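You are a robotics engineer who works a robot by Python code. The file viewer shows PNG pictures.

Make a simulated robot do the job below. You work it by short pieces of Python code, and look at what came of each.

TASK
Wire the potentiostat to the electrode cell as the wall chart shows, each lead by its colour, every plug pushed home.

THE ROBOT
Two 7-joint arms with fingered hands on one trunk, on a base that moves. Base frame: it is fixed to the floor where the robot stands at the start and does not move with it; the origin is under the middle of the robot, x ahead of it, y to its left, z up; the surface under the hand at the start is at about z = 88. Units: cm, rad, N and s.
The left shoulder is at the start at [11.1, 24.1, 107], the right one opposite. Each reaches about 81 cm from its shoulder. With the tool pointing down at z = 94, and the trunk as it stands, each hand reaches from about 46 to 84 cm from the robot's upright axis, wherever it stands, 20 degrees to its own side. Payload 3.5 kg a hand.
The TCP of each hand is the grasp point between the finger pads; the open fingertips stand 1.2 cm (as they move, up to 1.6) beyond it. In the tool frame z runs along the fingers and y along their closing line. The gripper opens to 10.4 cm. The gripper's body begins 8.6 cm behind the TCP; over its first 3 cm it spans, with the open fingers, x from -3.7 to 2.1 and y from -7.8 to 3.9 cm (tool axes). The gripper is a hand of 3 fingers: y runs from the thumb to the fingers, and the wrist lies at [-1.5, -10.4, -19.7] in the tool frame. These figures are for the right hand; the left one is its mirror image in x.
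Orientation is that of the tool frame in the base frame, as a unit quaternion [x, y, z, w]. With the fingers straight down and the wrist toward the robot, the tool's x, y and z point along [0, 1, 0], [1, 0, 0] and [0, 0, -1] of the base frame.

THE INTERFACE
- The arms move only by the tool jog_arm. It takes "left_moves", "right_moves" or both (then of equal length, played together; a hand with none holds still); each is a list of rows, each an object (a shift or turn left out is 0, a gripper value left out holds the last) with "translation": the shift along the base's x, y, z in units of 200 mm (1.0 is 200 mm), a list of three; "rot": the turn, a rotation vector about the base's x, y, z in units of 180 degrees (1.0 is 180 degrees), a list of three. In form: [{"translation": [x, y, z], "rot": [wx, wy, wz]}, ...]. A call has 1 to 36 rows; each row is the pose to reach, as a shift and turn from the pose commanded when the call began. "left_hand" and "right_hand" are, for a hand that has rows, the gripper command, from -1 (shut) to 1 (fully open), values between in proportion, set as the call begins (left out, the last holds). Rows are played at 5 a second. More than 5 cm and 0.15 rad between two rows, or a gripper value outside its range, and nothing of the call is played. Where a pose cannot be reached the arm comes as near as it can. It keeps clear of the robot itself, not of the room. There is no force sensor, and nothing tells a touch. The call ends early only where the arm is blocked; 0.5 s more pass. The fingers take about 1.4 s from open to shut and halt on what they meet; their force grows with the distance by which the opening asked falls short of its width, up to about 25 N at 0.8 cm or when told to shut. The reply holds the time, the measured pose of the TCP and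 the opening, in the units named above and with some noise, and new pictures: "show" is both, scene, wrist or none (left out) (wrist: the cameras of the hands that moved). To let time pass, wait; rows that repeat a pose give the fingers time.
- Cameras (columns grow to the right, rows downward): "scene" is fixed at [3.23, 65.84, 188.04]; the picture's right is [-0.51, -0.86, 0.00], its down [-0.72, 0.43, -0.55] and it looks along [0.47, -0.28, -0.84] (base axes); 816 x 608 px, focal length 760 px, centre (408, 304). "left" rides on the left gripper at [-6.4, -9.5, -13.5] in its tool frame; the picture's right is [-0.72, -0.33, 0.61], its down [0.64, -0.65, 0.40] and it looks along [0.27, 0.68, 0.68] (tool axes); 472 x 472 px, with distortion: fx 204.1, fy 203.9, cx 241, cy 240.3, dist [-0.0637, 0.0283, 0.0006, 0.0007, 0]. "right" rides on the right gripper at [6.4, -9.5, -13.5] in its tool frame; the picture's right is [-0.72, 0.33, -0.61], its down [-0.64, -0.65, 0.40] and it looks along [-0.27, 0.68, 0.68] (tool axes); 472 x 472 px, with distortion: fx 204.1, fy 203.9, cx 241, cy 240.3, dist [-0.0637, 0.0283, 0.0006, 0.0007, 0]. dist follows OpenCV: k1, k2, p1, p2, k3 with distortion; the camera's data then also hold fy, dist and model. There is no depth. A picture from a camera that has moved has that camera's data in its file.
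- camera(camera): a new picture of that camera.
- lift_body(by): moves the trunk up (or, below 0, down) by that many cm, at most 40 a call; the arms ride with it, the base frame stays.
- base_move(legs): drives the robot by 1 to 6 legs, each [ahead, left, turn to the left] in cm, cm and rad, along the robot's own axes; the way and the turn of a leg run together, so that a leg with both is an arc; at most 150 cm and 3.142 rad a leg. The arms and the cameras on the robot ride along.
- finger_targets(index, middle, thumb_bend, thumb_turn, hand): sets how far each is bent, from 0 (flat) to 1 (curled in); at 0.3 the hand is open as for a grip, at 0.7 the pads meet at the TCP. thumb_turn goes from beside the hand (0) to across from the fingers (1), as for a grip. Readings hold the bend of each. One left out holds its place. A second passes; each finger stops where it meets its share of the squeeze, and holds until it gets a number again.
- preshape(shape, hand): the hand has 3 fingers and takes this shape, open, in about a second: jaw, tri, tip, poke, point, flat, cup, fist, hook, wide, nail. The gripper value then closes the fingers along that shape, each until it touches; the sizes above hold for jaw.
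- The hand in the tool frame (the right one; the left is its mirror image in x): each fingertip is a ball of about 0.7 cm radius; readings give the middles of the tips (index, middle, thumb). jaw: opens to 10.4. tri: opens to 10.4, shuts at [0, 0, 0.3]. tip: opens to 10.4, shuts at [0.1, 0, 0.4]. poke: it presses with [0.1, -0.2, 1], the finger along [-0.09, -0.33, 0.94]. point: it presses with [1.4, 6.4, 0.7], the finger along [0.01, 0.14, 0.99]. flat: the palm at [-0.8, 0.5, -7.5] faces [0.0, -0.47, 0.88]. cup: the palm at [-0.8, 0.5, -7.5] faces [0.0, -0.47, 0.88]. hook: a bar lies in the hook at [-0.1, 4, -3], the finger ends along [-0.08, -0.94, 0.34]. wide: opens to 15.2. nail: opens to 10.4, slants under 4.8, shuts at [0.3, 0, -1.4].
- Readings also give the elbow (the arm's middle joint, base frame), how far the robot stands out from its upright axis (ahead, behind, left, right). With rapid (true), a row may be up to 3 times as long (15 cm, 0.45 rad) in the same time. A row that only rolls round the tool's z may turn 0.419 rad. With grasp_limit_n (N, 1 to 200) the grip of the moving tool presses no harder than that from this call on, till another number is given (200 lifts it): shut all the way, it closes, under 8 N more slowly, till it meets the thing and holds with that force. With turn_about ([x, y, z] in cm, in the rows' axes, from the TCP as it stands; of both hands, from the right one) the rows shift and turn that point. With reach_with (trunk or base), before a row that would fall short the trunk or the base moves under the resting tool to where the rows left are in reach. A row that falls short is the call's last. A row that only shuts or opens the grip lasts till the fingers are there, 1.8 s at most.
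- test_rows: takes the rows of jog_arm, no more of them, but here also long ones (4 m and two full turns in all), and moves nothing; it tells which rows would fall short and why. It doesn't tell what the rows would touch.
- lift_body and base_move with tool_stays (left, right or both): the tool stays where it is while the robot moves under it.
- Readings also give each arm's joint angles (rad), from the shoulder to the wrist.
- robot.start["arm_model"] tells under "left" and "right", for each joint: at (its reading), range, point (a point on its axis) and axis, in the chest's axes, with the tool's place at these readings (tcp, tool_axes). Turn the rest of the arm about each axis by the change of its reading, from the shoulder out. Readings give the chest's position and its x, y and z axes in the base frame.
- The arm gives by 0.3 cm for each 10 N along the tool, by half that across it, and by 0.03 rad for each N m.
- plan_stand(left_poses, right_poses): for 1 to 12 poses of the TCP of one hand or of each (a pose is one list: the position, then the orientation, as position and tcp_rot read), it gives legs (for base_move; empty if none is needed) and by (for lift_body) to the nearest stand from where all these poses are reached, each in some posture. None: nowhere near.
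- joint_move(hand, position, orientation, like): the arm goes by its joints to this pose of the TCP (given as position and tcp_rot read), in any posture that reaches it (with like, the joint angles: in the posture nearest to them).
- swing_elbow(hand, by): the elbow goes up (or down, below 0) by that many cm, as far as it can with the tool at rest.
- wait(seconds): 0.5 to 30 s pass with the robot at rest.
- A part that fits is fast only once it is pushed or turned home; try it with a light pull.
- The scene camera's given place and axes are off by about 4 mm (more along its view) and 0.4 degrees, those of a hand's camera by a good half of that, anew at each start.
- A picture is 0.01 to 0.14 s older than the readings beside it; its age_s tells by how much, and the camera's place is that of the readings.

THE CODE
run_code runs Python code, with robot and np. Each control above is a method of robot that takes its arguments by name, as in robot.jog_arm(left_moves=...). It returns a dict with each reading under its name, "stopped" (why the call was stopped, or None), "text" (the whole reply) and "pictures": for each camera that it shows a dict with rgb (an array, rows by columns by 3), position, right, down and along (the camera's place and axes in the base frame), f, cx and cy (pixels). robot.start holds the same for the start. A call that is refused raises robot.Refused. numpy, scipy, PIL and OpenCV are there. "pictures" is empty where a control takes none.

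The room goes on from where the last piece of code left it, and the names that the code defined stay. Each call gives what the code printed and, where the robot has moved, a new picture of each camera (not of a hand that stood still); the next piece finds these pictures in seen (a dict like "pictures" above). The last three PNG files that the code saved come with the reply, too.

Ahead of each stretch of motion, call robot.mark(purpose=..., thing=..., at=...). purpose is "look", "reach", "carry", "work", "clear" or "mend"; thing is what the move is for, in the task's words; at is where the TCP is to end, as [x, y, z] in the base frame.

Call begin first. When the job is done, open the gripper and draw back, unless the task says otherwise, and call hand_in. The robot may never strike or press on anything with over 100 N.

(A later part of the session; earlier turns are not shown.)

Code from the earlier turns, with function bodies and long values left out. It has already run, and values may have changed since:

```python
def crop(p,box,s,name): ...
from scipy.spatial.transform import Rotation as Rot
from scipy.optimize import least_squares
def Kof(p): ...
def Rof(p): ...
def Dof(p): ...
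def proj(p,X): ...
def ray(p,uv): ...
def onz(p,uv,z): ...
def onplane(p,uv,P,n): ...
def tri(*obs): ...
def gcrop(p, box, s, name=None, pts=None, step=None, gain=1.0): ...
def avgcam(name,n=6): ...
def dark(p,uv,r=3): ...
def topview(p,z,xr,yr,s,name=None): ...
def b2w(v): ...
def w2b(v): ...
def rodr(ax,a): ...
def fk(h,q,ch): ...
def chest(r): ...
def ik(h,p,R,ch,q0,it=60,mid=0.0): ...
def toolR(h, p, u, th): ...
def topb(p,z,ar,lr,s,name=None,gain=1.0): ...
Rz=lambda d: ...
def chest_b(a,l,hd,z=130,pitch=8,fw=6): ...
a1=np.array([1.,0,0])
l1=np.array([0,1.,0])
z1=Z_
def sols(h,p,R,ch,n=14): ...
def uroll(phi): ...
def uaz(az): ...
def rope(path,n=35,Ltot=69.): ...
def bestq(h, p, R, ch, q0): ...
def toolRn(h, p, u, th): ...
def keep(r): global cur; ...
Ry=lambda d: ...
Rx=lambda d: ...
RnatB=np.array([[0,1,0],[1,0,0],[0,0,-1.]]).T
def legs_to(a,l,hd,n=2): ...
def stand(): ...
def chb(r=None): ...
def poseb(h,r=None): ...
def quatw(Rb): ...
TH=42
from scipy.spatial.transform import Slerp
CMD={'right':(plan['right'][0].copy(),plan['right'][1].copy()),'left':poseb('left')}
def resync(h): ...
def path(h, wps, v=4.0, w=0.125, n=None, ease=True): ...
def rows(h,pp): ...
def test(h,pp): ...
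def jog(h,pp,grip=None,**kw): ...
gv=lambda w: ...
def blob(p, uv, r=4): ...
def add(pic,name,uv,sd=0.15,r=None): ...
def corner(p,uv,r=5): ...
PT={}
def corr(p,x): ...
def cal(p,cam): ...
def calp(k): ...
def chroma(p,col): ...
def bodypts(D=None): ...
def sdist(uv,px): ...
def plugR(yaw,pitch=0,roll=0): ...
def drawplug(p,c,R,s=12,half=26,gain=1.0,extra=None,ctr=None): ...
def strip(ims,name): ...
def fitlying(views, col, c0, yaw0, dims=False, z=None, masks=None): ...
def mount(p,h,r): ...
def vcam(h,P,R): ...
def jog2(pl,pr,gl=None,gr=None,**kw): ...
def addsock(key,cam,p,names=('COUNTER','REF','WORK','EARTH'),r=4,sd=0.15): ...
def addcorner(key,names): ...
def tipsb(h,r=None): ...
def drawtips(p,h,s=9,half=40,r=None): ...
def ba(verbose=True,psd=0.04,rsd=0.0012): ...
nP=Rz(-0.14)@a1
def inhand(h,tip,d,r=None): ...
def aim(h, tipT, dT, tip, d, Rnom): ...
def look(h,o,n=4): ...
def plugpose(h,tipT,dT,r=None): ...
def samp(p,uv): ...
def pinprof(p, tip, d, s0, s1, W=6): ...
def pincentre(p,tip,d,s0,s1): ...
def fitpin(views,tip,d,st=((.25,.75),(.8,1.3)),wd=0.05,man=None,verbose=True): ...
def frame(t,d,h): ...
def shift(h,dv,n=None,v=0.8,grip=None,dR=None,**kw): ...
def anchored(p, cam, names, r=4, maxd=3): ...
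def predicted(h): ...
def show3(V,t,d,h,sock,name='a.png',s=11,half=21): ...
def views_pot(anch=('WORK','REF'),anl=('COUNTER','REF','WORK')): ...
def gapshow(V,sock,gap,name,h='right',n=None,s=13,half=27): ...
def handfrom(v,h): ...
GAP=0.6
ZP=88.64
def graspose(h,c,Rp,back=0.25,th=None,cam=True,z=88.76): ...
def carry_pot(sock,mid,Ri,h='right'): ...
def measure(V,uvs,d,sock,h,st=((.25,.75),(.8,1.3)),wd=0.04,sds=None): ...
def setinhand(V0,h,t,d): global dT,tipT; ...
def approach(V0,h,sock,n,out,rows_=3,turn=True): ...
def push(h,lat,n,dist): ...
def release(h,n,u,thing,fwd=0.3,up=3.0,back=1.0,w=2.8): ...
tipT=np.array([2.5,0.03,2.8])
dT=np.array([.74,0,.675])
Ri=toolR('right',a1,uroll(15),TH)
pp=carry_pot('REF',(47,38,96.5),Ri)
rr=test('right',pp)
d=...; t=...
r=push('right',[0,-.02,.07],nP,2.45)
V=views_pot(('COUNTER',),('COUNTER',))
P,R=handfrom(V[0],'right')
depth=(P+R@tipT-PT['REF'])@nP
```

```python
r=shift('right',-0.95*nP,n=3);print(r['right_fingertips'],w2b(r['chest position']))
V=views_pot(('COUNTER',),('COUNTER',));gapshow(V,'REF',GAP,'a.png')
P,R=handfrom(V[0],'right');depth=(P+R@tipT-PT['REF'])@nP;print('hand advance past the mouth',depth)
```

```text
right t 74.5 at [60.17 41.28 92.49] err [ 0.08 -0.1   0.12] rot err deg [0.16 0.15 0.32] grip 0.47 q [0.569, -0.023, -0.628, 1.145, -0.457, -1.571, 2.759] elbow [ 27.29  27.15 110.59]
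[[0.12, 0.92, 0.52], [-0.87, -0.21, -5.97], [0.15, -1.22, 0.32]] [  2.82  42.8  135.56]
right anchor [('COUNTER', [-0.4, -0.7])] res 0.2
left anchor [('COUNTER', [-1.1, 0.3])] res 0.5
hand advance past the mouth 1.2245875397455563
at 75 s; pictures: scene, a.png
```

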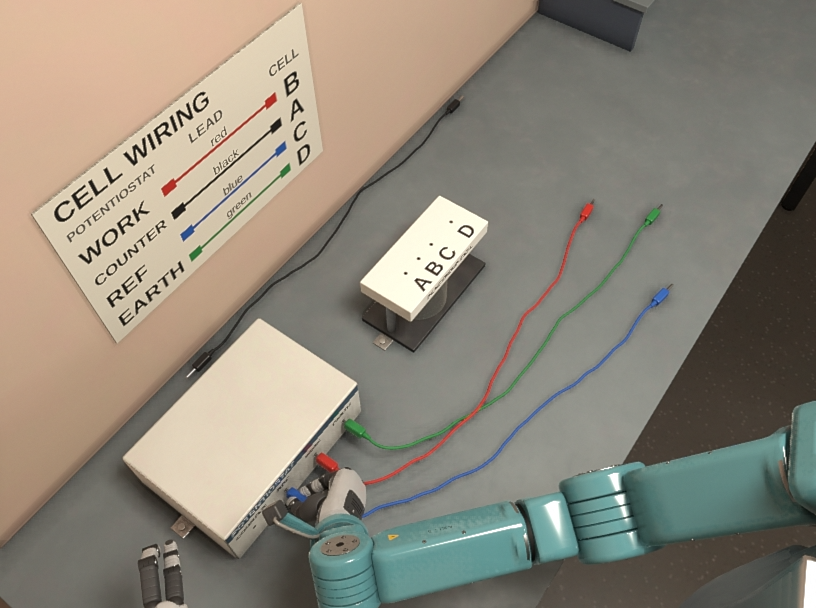

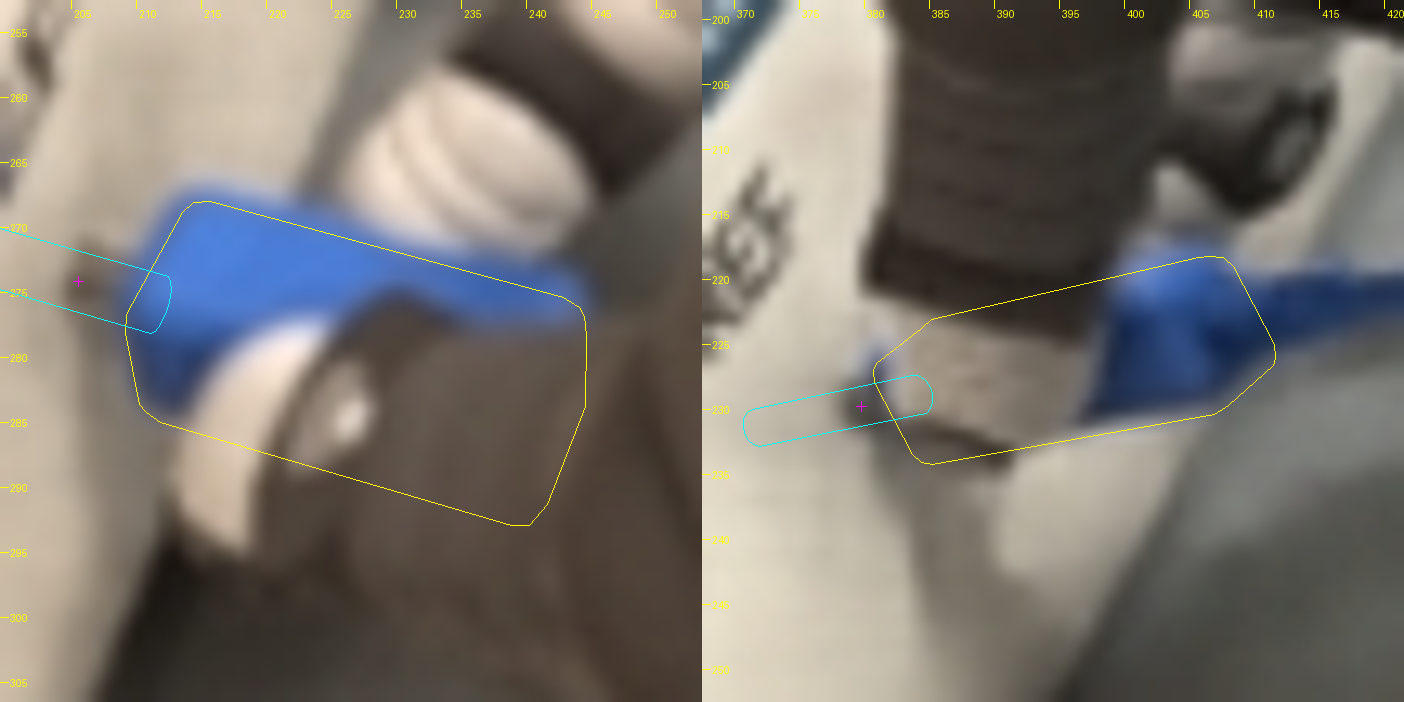

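```python
vs=cal(avgcam('scene',6),'scene')
cK,RK,_,yaw,e=fitlying([vs],'black',w2b(onz(vs,(453.5,105.5),ZP)),-90,z=ZP);print(cK,yaw,e)
# foot of the wall: pink/grey border
g=vs['f32'];ch_=(g[...,0]-g[...,1])/g.mean(2);pts=[]
for u in range(425,490,5):
    v0=int(proj(vs,b2w(onl:=np.array([89.5,w2b(onz(vs,(u,101+(449-u)*.93),88))[1],88])))[1]);vv=np.arange(v0-7,v0+8);pr_=ch_[vv,u];mid=(pr_[:3].mean()+pr_[-3:].mean())/2
    k=np.where((pr_[:-1]>=mid)&(pr_[1:]<mid))[0]
    if len(k): k=k[0];pts.append(w2b(onz(vs,(u,vv[k]+(pr_[k]-mid)/(pr_[k]-pr_[k+1])),88.03))[:2])
print(np.array(pts).T)
drawplug(vs,cK,RK,s=14,half=26,gain=1.6,extra=[[89.4,l,88.03] for l in range(-42,-26,2)]).save('a.png')
Rk=toolRn('right',-l1,z1,TH);Pk=np.array([82.8,-34.6,89.2])
for z,fw,pit in [(135.6,1.35,2.2),(123,4.8,7.8)]:
  for lb in (-15,-5,5):
    print(z,lb,[ (hd,(lambda b:None if b is None else (round(b[0],2),round(b[1][3],2)))(bestq('right',Pk,Rk,chest_b(1.5,lb,hd,z,pit,fw),np.array([1.0,0.8,-1,1.0,0.3,-0.6,2.0])))) for hd in (16,30,45,60)])
```

```text
[ 86.73 -33.41  88.64] -93.27005533228609 0.17917057406569212
[[ 88.67  88.66  88.63  88.62  88.64  88.66  88.73  88.7   88.63  88.66  88.66  88.61  88.66]
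 [-27.21 -28.81 -30.41 -32.05 -33.74 -35.46 -37.28 -38.95 -40.59 -42.4  -44.19 -45.89 -47.8 ]]
135.6 -15 [(16, None), (30, None), (45, None), (60, (np.float64(0.54), np.float64(0.57)))]
135.6 -5 [(16, None), (30, None), (45, None), (60, (np.float64(0.41), np.float64(0.44)))]
135.6 5 [(16, None), (30, None), (45, None), (60, None)]
123 -15 [(16, None), (30, (np.float64(0.62), np.float64(0.66))), (45, (np.float64(0.81), np.float64(1.1))), (60, (np.float64(0.94), np.float64(1.28)))]
123 -5 [(16, None), (30, (np.float64(0.74), np.float64(0.78))), (45, (np.float64(0.99), np.float64(1.1))), (60, (np.float64(0.88), np.float64(1.19)))]
123 5 [(16, None), (30, (np.float64(0.62), np.float64(0.65))), (45, (np.float64(0.9), np.float64(0.93))), (60, (np.float64(0.89), np.float64(0.94)))]
at 75 s; pictures: a.png
```

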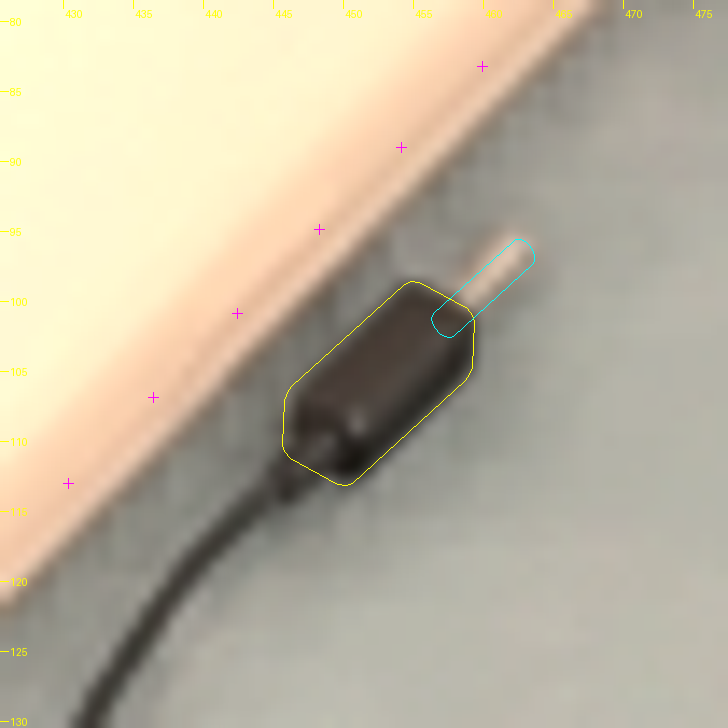

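```python
r=release('right',nP,uroll(10),'blue plug in REF',fwd=0.15)
Rk=toolRn('right',-l1,z1,TH)
Rt=Rz(12)@Ry(-25)@RnatB;Pt=np.array([54,22,110.])
Rl=Rz(-39)@Ry(-38)@RnatB;Pl=np.array([60,79,107.])
P0,R0_=CMD['right']
pr=path('right',[(P0+[-2,-2,5],Slerp([0,1],Rot.from_matrix([R0_,Rt]))(0.15).as_matrix()),(Pt,Rt)]);pl=path('left',[(Pl,Rl)],n=len(pr))
test('right',pr);test('left',pl)
```

```text
right t 76.1 at [59.18 40.83 95.31] err [-0.07 -0.03 -0.02] rot err deg [-0.    0.21  0.14] grip 2.9 q [0.532, 0.007, -0.618, 1.314, -0.461, -1.679, 2.693] elbow [ 26.75  26.39 110.01]
18 rows: every row is in reach
right fingertips at the last pose, as now bent (base frame): [[42.2, 43.1, 110.5], [39.0, 39.8, 114.4], [39.0, 40.8, 108.8]]
18 rows: every row is in reach
left fingertips at the last pose, as now bent (base frame): [[27.5, 94.6, 110.3], [28.1, 96.3, 110.3], [18.7, 97.7, 103.2]]
at 76 s; pictures: scene, right
```

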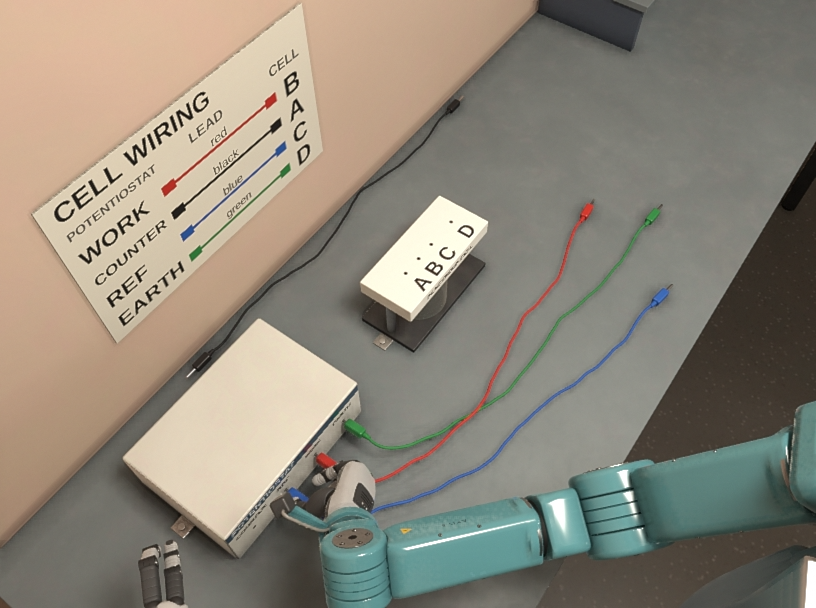

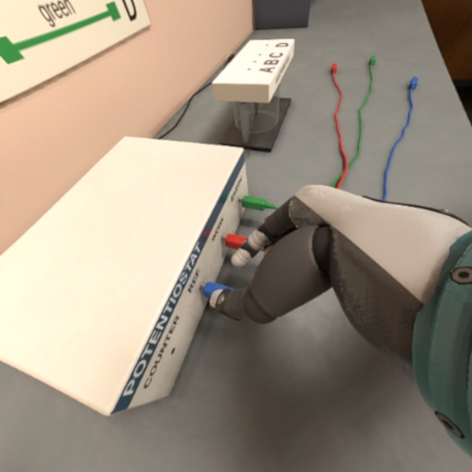

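```python
robot.mark(purpose='reach',thing='black lead, right plug by the wall',at=b2w((82.6,-33.2,89.3)).tolist())
r=jog2(pl,pr)
lg=legs_to(1.2,-5,37,n=2);print(lg)
r=keep(robot.base_move(legs=lg));print(stand(),poseb('right')[0],poseb('left')[0],r['stands out'])
r=keep(robot.lift_body(by=-12,tool_stays='both'));print(r['text']);resync('left');resync('right');print(CMD['right'][0],CMD['left'][0],chb())
```

```text
left at [ 59.85  79.14 107.  ] err [-0.15  0.14  0.  ] [-0.09 -0.14 -0.23] grip 10.37 q [1.407, 0.431, -2.192, 0.534, 0.609, 0.904, 1.129]
right at [ 53.97  22.05 110.08] err [-0.03  0.05  0.08] [-0.04 -0.05  0.16] grip 2.92 q [0.396, 1.424, -0.782, 2.325, 0.068, -0.927, 1.456]
[[-8.6363409511684, -22.271387009189148, 0.1816437602932776], [-12.517505449878904, -20.344854918385614, 0.1816437602932776]]
(array([ 1.41, -5.2 ]), np.float64(36.868934724841104)) [ 58.1   -5.63 109.97] [ 43.45  49.76 106.91] [71.2, 24.0, 43.0, 60.4]
time_s: 85.9
left_position: [19.77, 62.88, 107.02]
left_tcp_rot: [0.636, 0.699, 0.242, 0.22]
left_grip_width: 10.37
left_shape: jaw
left_bend: [0.3, 0.3, 0.3, 0.97]
left_fingertips: [[-0.55, 5.68, 0.34], [1.14, 5.93, 0.48], [-0.11, -5.9, 0.17]]
left_joint angles: [1.868, 0.675, -2.269, 1.107, 0.552, 0.66, 1.206]
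left_elbow: [-17.28, 42.39, 126.61]
right_position: [55.4, 17.99, 110.27]
right_tcp_rot: [0.28, 0.935, 0.207, 0.062]
right_grip_width: 2.92
right_shape: tip
right_bend: [0.59, 0.93, 0.6, 1.0]
right_fingertips: [[-0.02, 2.05, 0.38], [-0.89, -0.42, -4.73], [0.01, -2.21, 0.3]]
right_joint angles: [0.63, 1.66, -0.562, 2.508, 0.55, -1.0, 1.335]
right_elbow: [54.61, -24.56, 125.61]
trunk travel left (down, up): [-33.0, 42.4]
robot x, y, heading: [3.82, -4.09, 1.063]
stands out: [71.2, 24.0, 48.6, 61.0]
chest position: [5.61, -1.08, 123.75]
chest axes: [[0.4858, 0.8681, -0.1026], [-0.8727, 0.4883, 0.0], [0.0501, 0.0895, 0.9947]]
[ 57.95  -5.85 110.27] [ 43.42  49.59 107.02] (array([  4.7 ,  -3.25, 123.75]), array([[ 0.79, -0.6 ,  0.08],
       [ 0.6 ,  0.8 ,  0.06],
       [-0.1 ,  0.  ,  0.99]]))
at 86 s; pictures: scene, right, left
```

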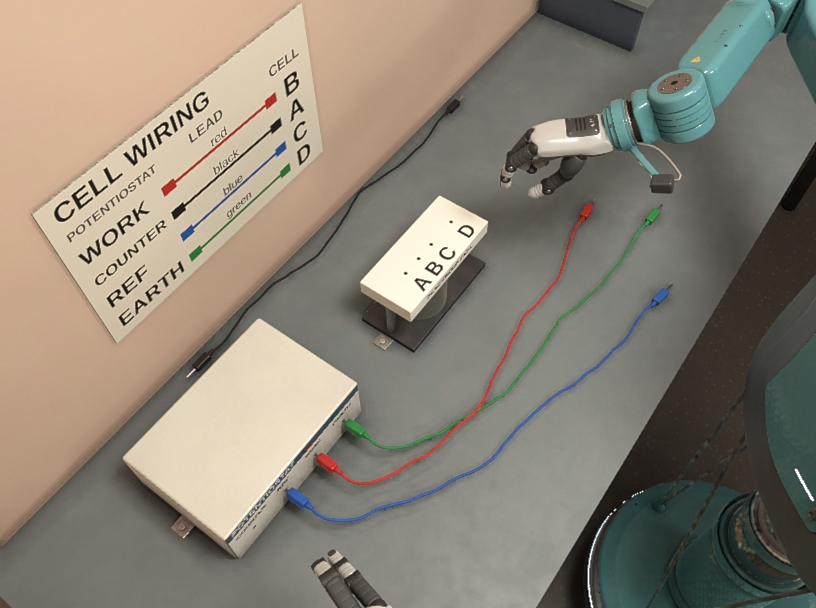

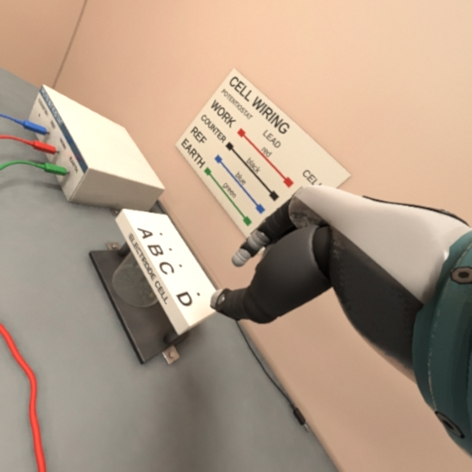

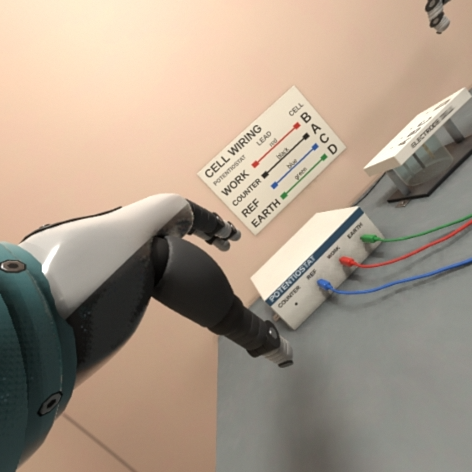

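```python
R6=avgcam('right',5);L6=avgcam('left',5)
addsock('R6','right',R6,names='ABCD',r=4,sd=.2);addcorner('R6',['cTL','cBL','cTR'])
addsock('L6','left',L6,names=['COUNTER'],r=3);addcorner('L6',['cBL','cBR','cTL','cTR'])
q=cal(R6,'right');print('black plug',tri((q,(299,416)),(vs,proj(vs,b2w(cK)))),proj(q,b2w(cK)))
drawplug(q,cK,RK,s=12,half=26,gain=1.4,extra=[[88.65,l,88.03] for l in range(-42,-22,3)]).save('a.png')
Rk=Rot.from_rotvec(l1*np.radians(2)).as_matrix()@toolRn('right',-l1,z1,TH)
IDX=np.array([-0.1,5.77,0.23]);print((Rk@IDX),(Rk@[0,-6,.2]))
Ph=np.array([87.6,-33.3,92.0])-Rk@IDX
Rm=Slerp([0,1],Rot.from_matrix([CMD['right'][1],Rk]))
pp=path('right',[(np.array([70,-24,107.]),Rm(.6).as_matrix()),(Ph+[-2.5,0,4],Rk),(Ph,Rk,1.5)]);test('right',pp+[(Ph+[.7,0,-3],Rk)])
```

```text
R6 A [-0.54  0.05]; R6 B [-0.56  0.1 ]; R6 C [-0.54  0.16]; R6 D [-0.34  0.32]; 
R6 cTL [-0.22 -0.86]; R6 cBL [-0.19 -0.29]; R6 cTR [ 0.53 -0.6 ]; 
L6 COUNTER [0.59 0.61]; 
L6 cBL [ 0.13 -0.01]; L6 cBR [0.13 0.45]; L6 cTL [0.25 0.3 ]; L6 cTR [0.02 0.38]; 
black plug (array([93.21,  4.05, 88.33]), array([0.1, 0.1])) [298.25 414.25]
[ 5.76 -0.23 -0.31] [-6.   -0.13  0.06]
16 rows: every row is in reach
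right fingertips at the last pose, as now bent (base frame): [[91.0, 3.7, 88.7], [87.7, 5.3, 93.2], [87.0, 2.1, 88.9]]
at 86 s; pictures: scene, a.png
```

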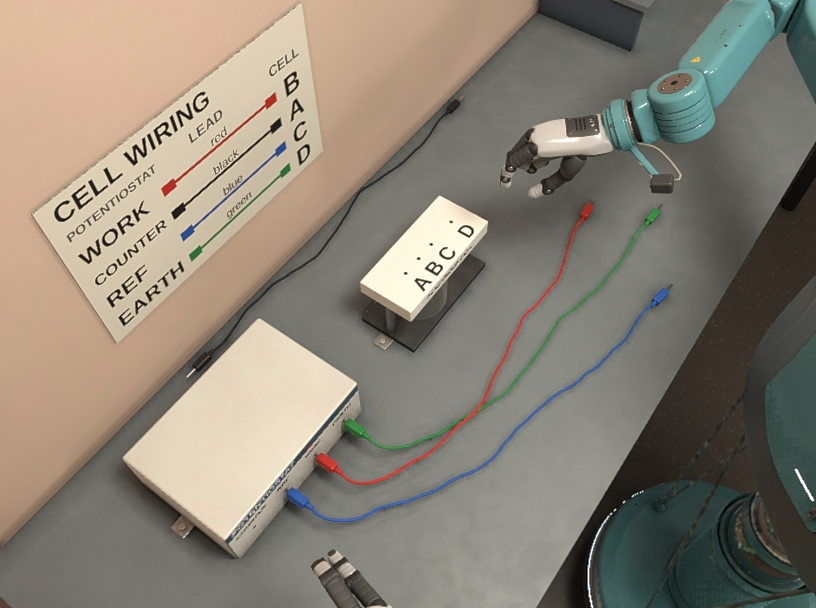

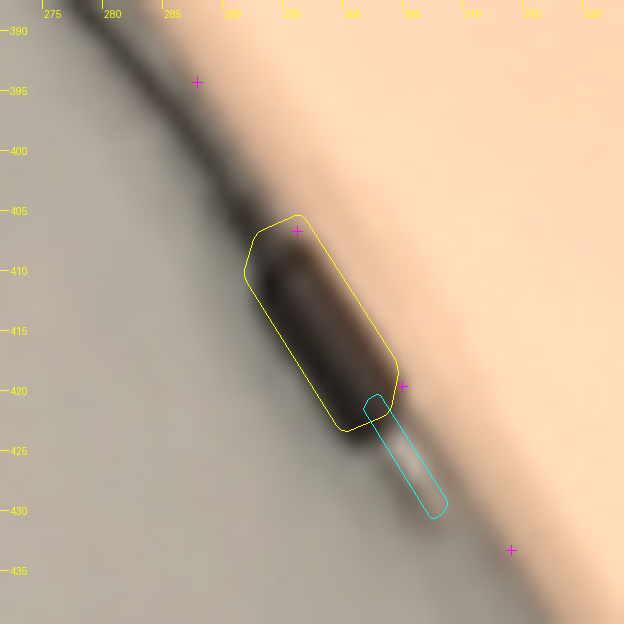

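```python
r=jog('right',pp,grip=1);print(r['right_fingertips'],tipsb('right'))
R7=avgcam('right',5);s7=avgcam('scene',4);va=cal(R7,'right');vs=cal(s7,'scene')
T=tipsb('right');ex=[[88.65,l,88.03] for l in range(-42,-22,3)]+[T[0]]
strip([drawplug(va,cK,RK,s=8,half=42,gain=1.2,extra=ex),drawplug(vs,cK,RK,s=11,half=30,gain=1.2,extra=ex)],'a.png')
```

```text
right t 89.2 at [ 81.92 -33.24  91.85] err [ 0.08 -0.17 -0.46] rot err deg [ 0.12 -0.16 -0.07] grip 9.71 q [0.815, 0.949, -0.576, 1.004, 0.173, -1.26, 0.387] elbow [ 46.38 -31.35 110.95]
[[0.01, 5.81, 0.18], [-0.89, -0.42, -4.73], [0.07, -5.96, 0.14]] [[ 87.72 -33.36  91.52]
 [ 81.64 -30.74  95.98]
 [ 75.96 -33.27  91.89]]
at 90 s; pictures: scene, right, a.png
```

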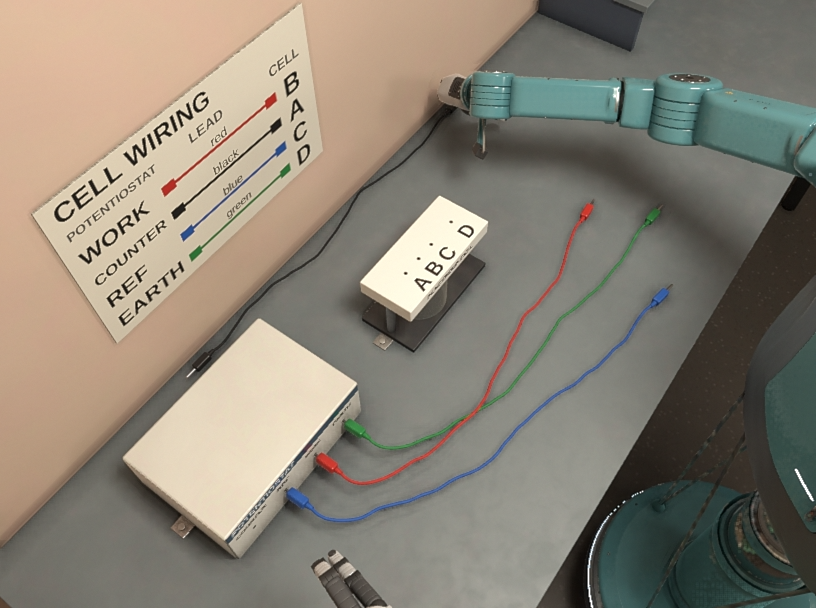

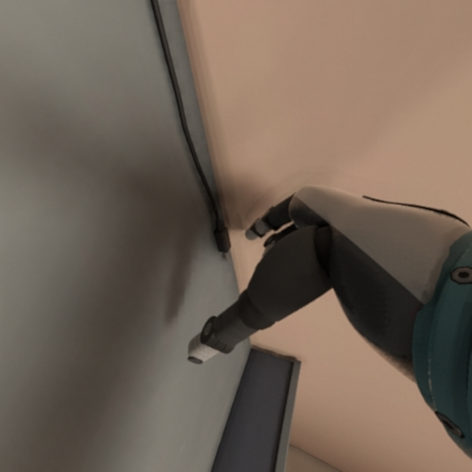

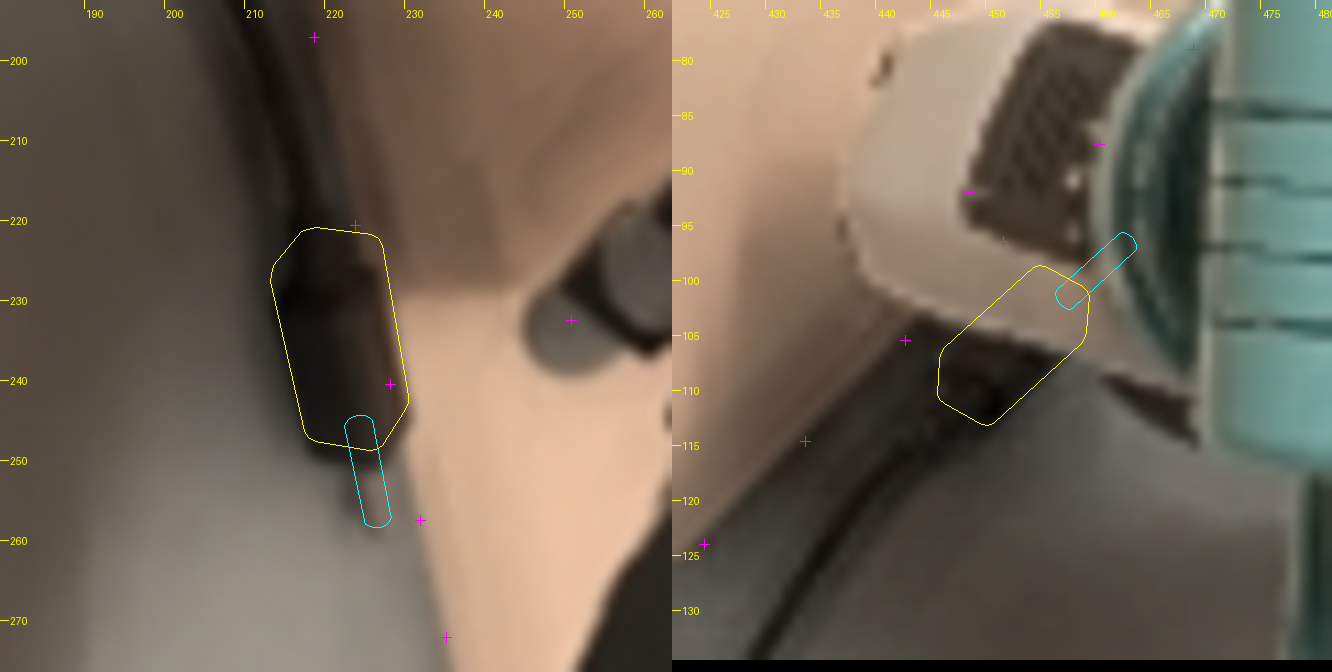

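```python
dv=np.array([88.25,-33.65,88.98])-T[0];P,R=CMD['right']
r=jog('right',[(P+dv*[.8,.8,.3],R),(P+dv*[1,1,.6],R),(P+dv*[1,1,.85],R),(P+dv,R)]);T=tipsb('right');print(r['right_fingertips'],T)
va=cal(avgcam('right',4),'right');drawplug(va,cK,RK,s=12,half=36,gain=1.6,extra=[T[0]]).save('a.png')
```

```text
right t 93.3 at [ 82.7  -33.22  89.43] err [ 0.34  0.14 -0.33] rot err deg [ 0.13 -0.11  0.08] grip 9.71 q [0.84, 0.892, -0.592, 0.874, 0.134, -1.171, 0.394] elbow [ 46.36 -30.05 110.24]
[[0.01, 5.81, 0.18], [-0.89, -0.42, -4.73], [0.07, -5.96, 0.14]] [[ 88.51 -33.33  89.1 ]
 [ 82.42 -30.73  93.56]
 [ 76.74 -33.27  89.48]]
at 94 s; pictures: scene, right, a.png
```

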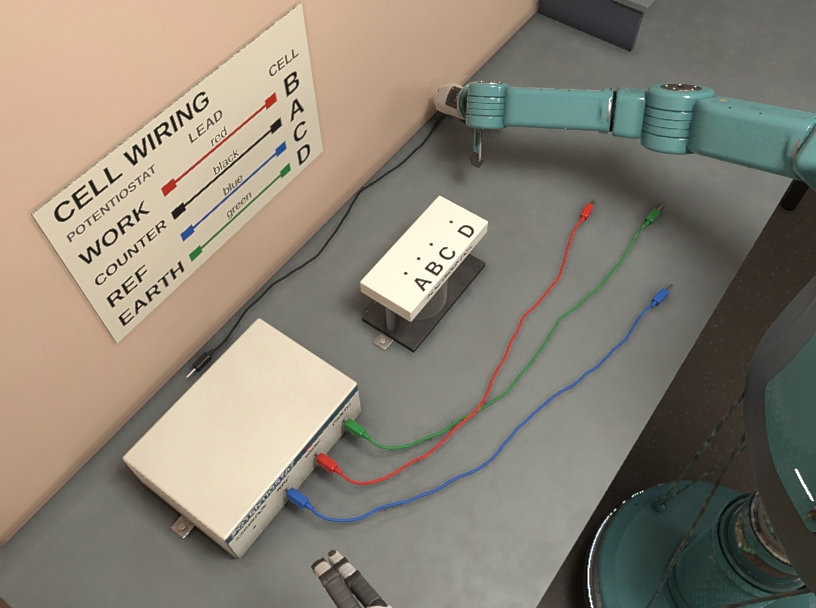

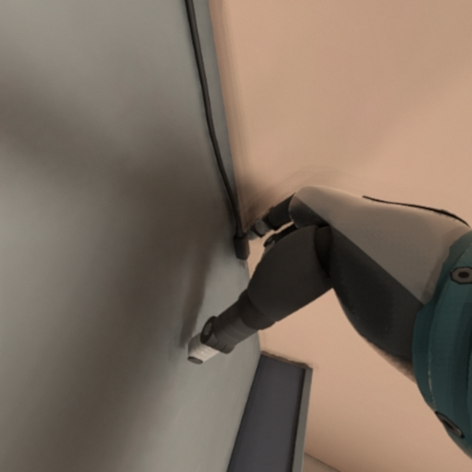

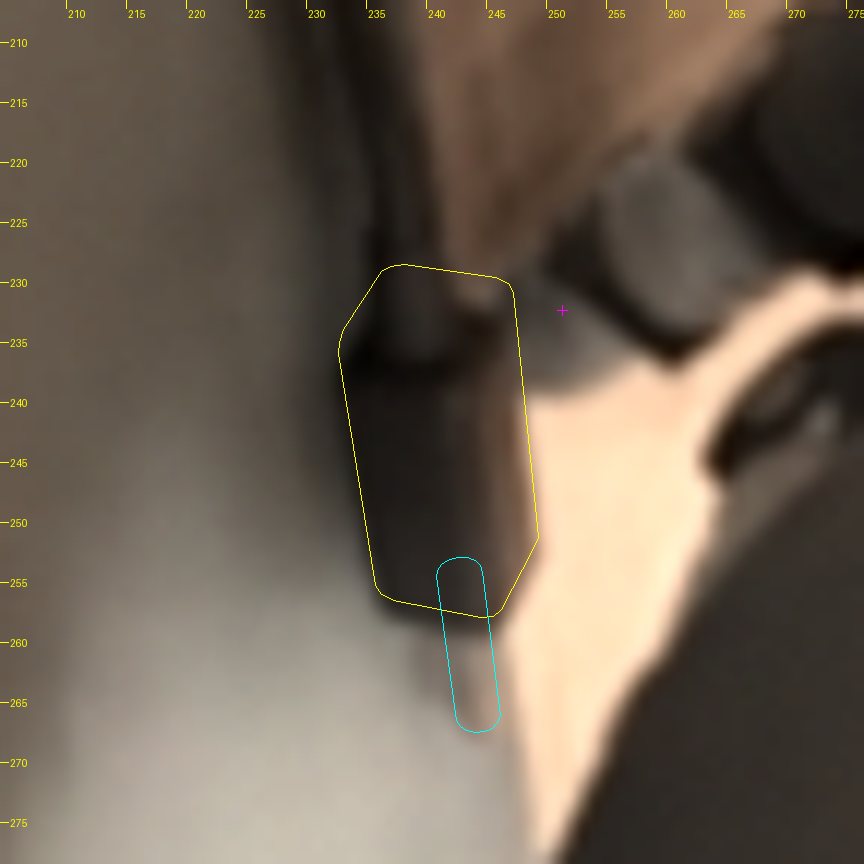

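```python
robot.mark(purpose='work',thing='black lead, sweep its plug off the wall',at=b2w((81.2,-33.5,89.3)).tolist())
P,R=CMD['right']
r=jog('right',[(P+np.array([-1.6*s,-.25*min(1,3*s),-.15*min(1,3*s)]),R) for s in (.1,.25,.45,.65,.85,1,1)],grip=gv(3.6));T=tipsb('right');print(r['right_fingertips'],T)
R8=avgcam('right',6);va=cal(R8,'right');c0=T[0]-[1.3,.1,0];c0[2]=ZP
drawplug(va,c0,plugR(-90),s=10,half=48,gain=1.8,extra=[T[0],T[2]]).save('a.png')
```

```text
right t 95.7 at [ 80.93 -33.61  89.34] err [ 0.16  0.   -0.27] rot err deg [ 0.04 -0.04 -0.01] grip 3.15 q [0.745, 0.948, -0.569, 1.016, 0.161, -1.227, 0.442] elbow [ 45.46 -32.03 109.76]
[[-0.02, 2.28, 0.39], [-0.96, -0.39, -4.78], [-0.01, -2.34, 0.28]] [[ 83.2  -33.89  88.99]
 [ 80.68 -31.13  93.55]
 [ 78.58 -33.8   89.22]]
at 96 s; pictures: scene, right, a.png
```

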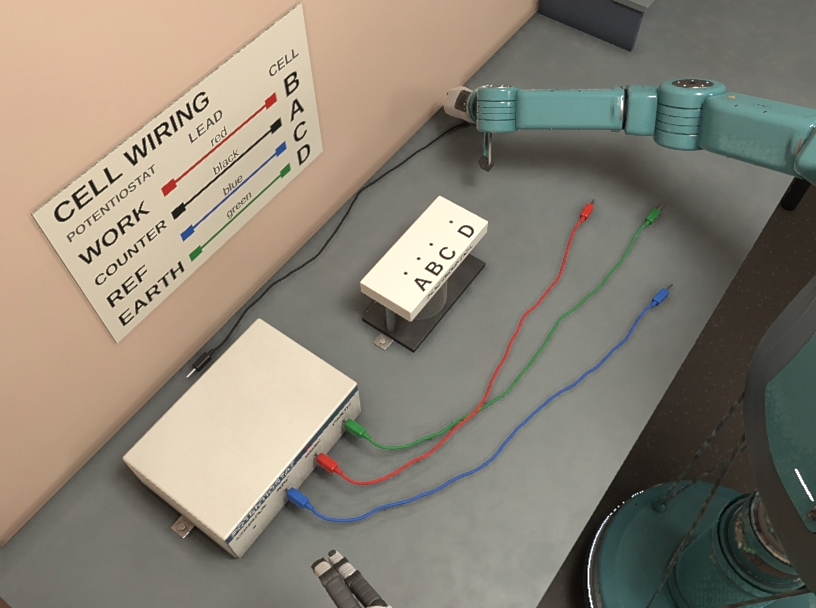

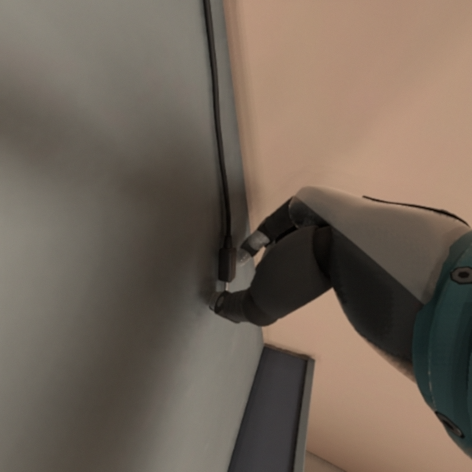

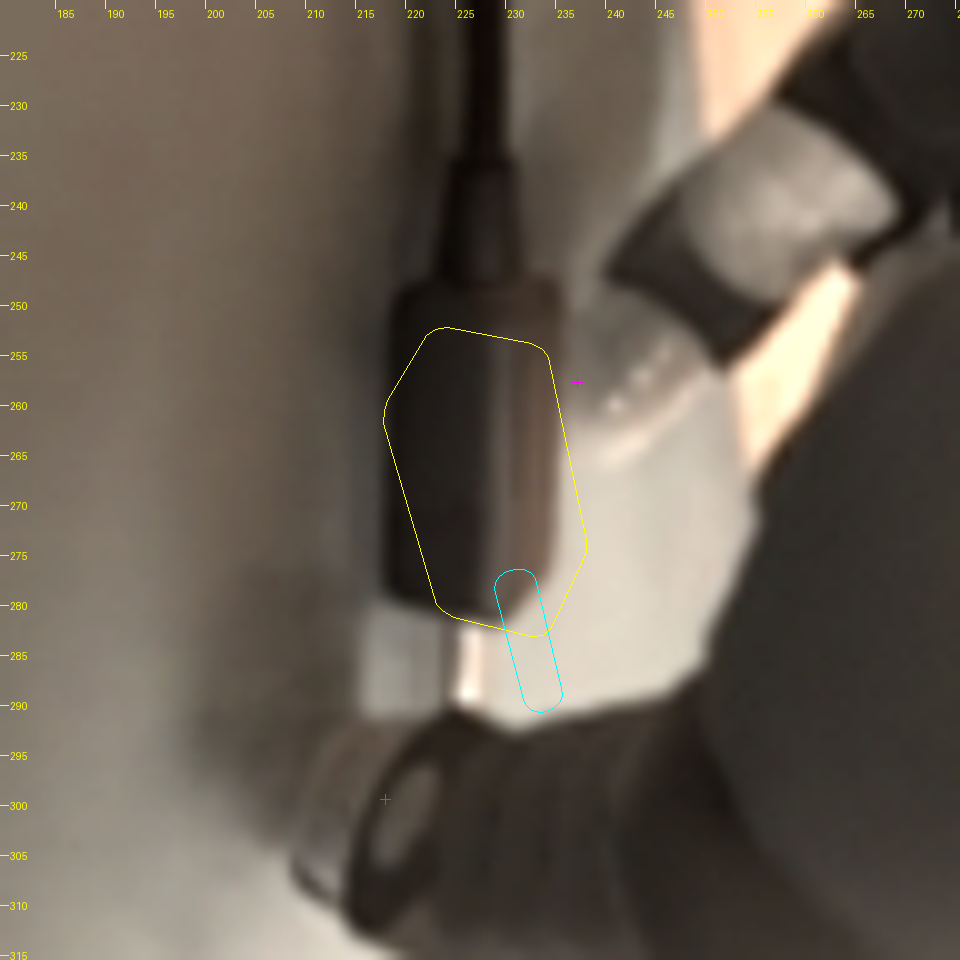

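```python
def fitedge(v,pts,c0,yaw0,axis=None,z=None):
    z=z or ZP
    def f(x):
        c=np.array([x[0],x[1],z]);R=plugR(x[2]);r=list(sdist(proj(v,b2w(c+bodypts()@R.T)),np.array(pts,float)))
        if axis:
            u0,u1=proj(v,b2w(np.array([c-2*R[:,0],c+3*R[:,0]])));n=np.array([u0[1]-u1[1],u1[0]-u0[0]]);n/=np.linalg.norm(n);r+=[2*(np.array(a)-u0)@n for a in axis]
        return r
    s=least_squares(f,[c0[0],c0[1],yaw0],x_scale=[.1,.1,2]);print('res',s.fun.round(1));return np.array([s.x[0],s.x[1],z]),plugR(s.x[2]),s.x[2]
pts=[(218.8,253),(217.7,277),(235.7,251),(235.3,274),(222,280.7),(229,282.2),(222,248.2),(233,247.5),(232.5,279.5)]
for z in (88.55,88.64,88.75):
    cK,RK,yaw=fitedge(va,pts,c0,-115,axis=[(227.7,237),(227.6,246),(226,286)],z=z);print(cK,yaw)
cK,RK,yaw=fitedge(va,pts,c0,-115,axis=[(227.7,237),(227.6,246),(226,286)])
print('index in plug frame',(T[0]-cK)@RK,'thumb',(T[2]-cK)@RK)
strip([drawplug(va,cK,RK,s=8,half=44,gain=1.8,extra=[T[0],T[2]]),drawplug(cal(avgcam('scene',4),'scene'),cK,RK,s=10,half=35,gain=1.6,extra=[cK-k*RK[:,0] for k in (2.5,4,6)])],'a.png')
```

```text
res [ 0.   0.6  0.2  1.   0.2  0.4  0.   0.7  0.3  0.3 -0.2  0.1]
[ 81.91 -33.51  88.55] -117.23491579871927
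res [-0.1  0.5  0.1  0.8 -0.   0.2 -0.2  0.4  0.2  0.3 -0.2  0.2]
[ 81.78 -33.35  88.64] -117.1538976728322
res [-0.2  0.4 -0.   0.7 -0.2 -0.1 -0.5  0.1 -0.   0.3 -0.1  0.2]
[ 81.63 -33.14  88.75] -117.04454822797082
res [-0.1  0.5  0.1  0.8 -0.   0.2 -0.2  0.4  0.2  0.3 -0.2  0.2]
index in plug frame [-0.16  1.5   0.35] thumb [ 1.87 -2.64  0.58]
at 96 s; pictures: a.png
```

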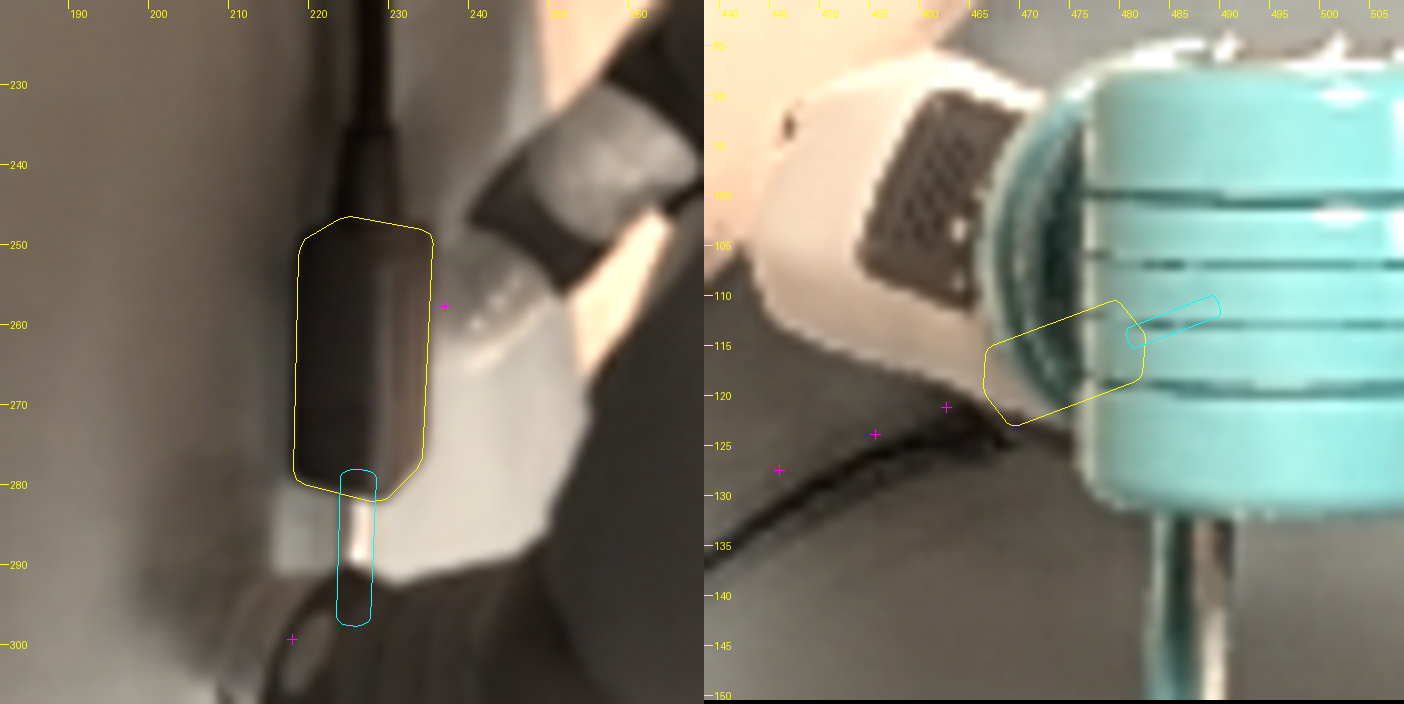

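```python
Rg=toolRn('right',plugR(-119)[:,0],z1,TH);Pm,Rm_=poseb('right');idx=np.array(r['right_fingertips'][0])
Pg=np.array([T[0][0]-.1,T[0][1]+.1,88.9])-Rg@idx;dP=CMD['right'][0]-Pm
sl=Slerp([0,1],Rot.from_matrix([CMD['right'][1],Rg]));pp=[]
for s in (.15,.38,.62,.85,1):
    R=sl(s).as_matrix();pp.append(((1-s)*T[0]+s*(Pg+Rg@idx)-R@idx+dP,R))
rr=test('right',pp)
robot.mark(purpose='reach',thing='black lead, plug for the potentiostat',at=b2w(Pg).tolist())
if 'every row' in rr['text']:
    r=jog('right',pp);T=tipsb('right');print(r['right_fingertips'],T)
    va=cal(avgcam('right',6),'right');drawplug(va,cK,RK,s=10,half=48,gain=1.8,extra=[T[0],T[2]]).save('a.png')
```

```text
5 rows: right hand would fall short: row 4, 5 (row 4: the arm is stretched; short by 0.2 cm and 0.052 rad; the last pose is in reach with the trunk moved by -15.0 cm; with reach_with the robot looks for a place from which the rows are in reach)
right fingertips at the last pose, as now bent (base frame): [[89.6, 2.6, 88.9], [87.2, 5.7, 93.4], [85.0, 3.1, 89.0]]
at 96 s; pictures: scene
```

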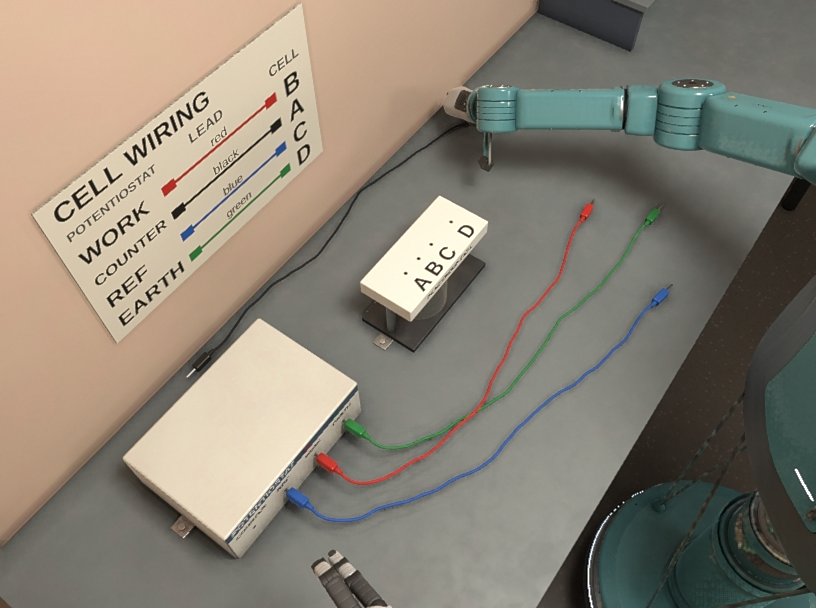

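```python
robot.mark(purpose='work',thing='black lead, sweep its plug off the wall',at=b2w((80.4,-32.4,89.2)).tolist())
P,R=CMD['right'];pK,yK=RK[:,0],RK[:,1];R2_=toolRn('right',plugR(-94)[:,0],z1,TH)
sl=Slerp([0,1],Rot.from_matrix([R,R2_]));pp=[]
for s,dv in [(.3,-.55*pK),(.6,-.92*pK-.05*yK),(.8,-.95*pK-.5*yK),(1,-.9*pK-1.05*yK)]:
    Rs=sl(s).as_matrix();pp.append((P+R@idx+dv+[0,0,-.08]-Rs@idx,Rs))
r=jog('right',pp);T=tipsb('right');print(r['right_fingertips'],T)
va=cal(avgcam('right',6),'right');c0=cK-.4*yK
drawplug(va,c0,plugR(-95),s=10,half=48,gain=1.8,extra=[T[0],T[2]]).save('a.png')
```

```text
right t 96.9 at [ 80.42 -32.09  89.15] err [ 0.16  0.09 -0.3 ] rot err deg [ 0.15  0.02 -0.07] grip 3.34 q [0.768, 0.901, -0.578, 1.007, 0.094, -1.295, 0.522] elbow [ 45.75 -30.67 109.51]
[[-0.08, 2.53, 0.41], [-0.86, -0.35, -4.68], [-0.01, -2.59, 0.27]] [[ 82.92 -32.6   88.9 ]
 [ 80.25 -29.58  93.21]
 [ 77.82 -32.09  88.96]]
at 97 s; pictures: scene, right, a.png
```

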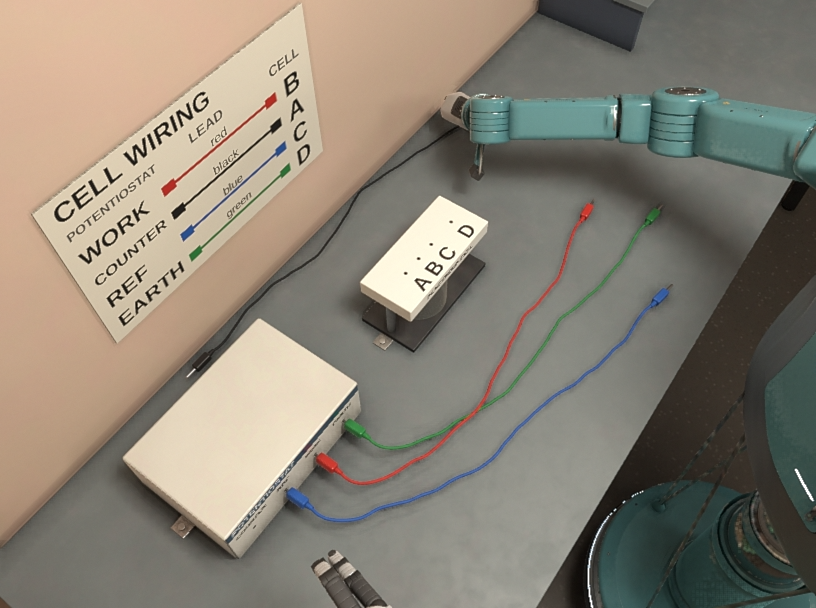

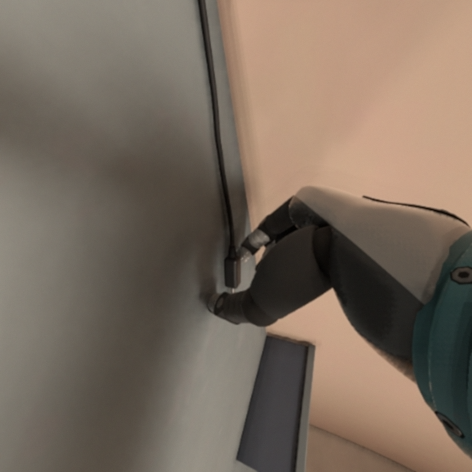

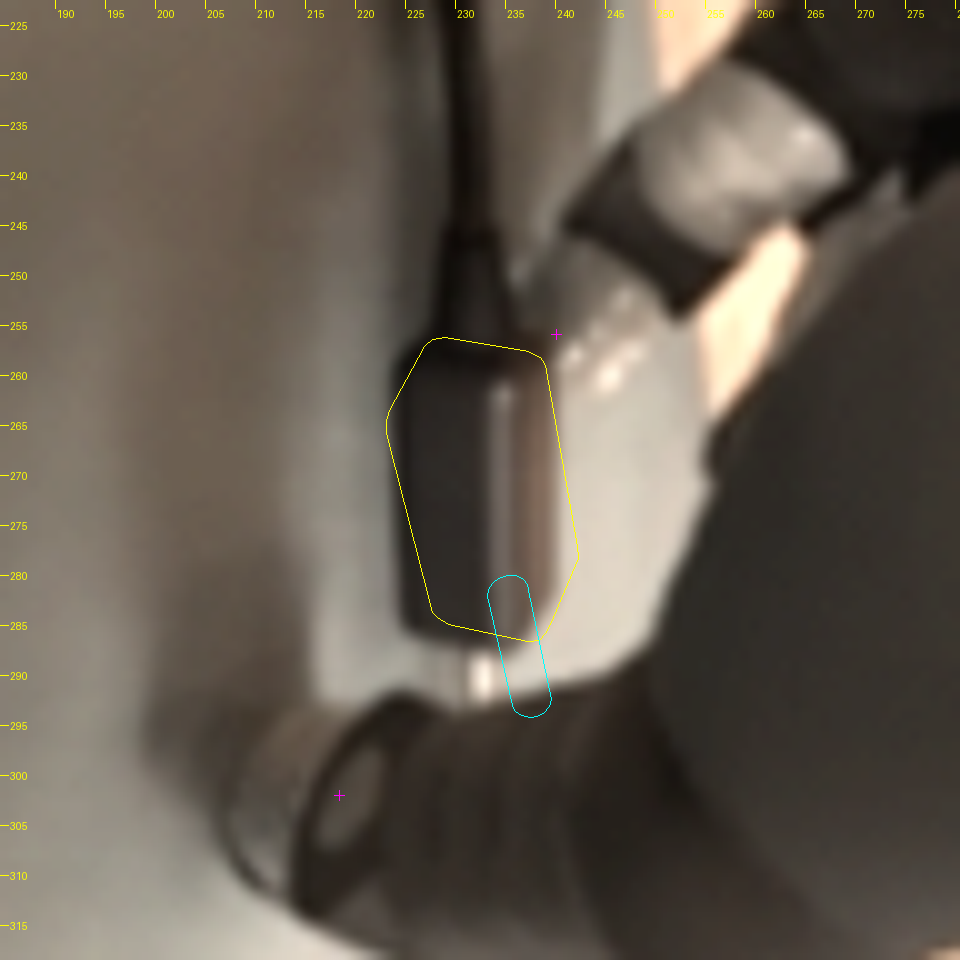

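```python
pts=[(223.6,262),(224.3,283),(240.2,260),(240.3,279),(228,286.5),(234,287.6),(228,256.3),(238.2,284.5)]
for z in (88.55,88.75,88.64):
    cK,RK,yaw=fitedge(va,pts,c0,-110,axis=[(231.5,247),(231.8,255),(232.6,290)],z=z);print(cK,yaw)
print('index in plug frame',(T[0]-cK)@RK,'thumb',(T[2]-cK)@RK, r['right_bend'])
drawplug(va,cK,RK,s=8,half=44,gain=1.8,extra=[T[0],T[2]]).save('a.png')
dP=CMD['right'][0]-poseb('right')[0]
for y in (-104,-108,-112):
    Pg,Rg=graspose('right',cK,plugR(y),cam=False,z=88.88);test('right',path('right',[(Pg+dP,Rg)]))
```

```text
res [ 0.2  0.5  0.4  0.3 -0.2 -0.4 -0.9 -0.1  0.2 -0.   0.2]
[ 81.43 -33.12  88.55] -113.57703101636825
res [ 0.   0.3  0.1 -0.  -0.4 -0.6 -1.6 -0.4  0.2  0.1  0.4]
[ 81.15 -32.63  88.75] -113.35740546997002
res [ 0.1  0.4  0.2  0.2 -0.3 -0.5 -1.2 -0.2  0.2  0.   0.3]
[ 81.31 -32.9   88.64] -113.48420247792902
index in plug frame [-0.92  1.36  0.26] thumb [ 0.65 -3.52  0.32] [0.55, 0.93, 0.57, 1.0]
2 rows: every row is in reach
right fingertips at the last pose, as now bent (base frame): [[90.1, 3.3, 89.0], [86.8, 5.5, 93.4], [85.1, 2.5, 89.0]]
2 rows: every row is in reach
right fingertips at the last pose, as now bent (base frame): [[90.1, 3.1, 89.0], [87.0, 5.5, 93.4], [85.1, 2.6, 89.0]]
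3 rows: every row is in reach
right fingertips at the last pose, as now bent (base frame): [[90.2, 2.9, 89.0], [87.2, 5.6, 93.4], [85.1, 2.8, 89.0]]
at 97 s; pictures: scene, a.png
```

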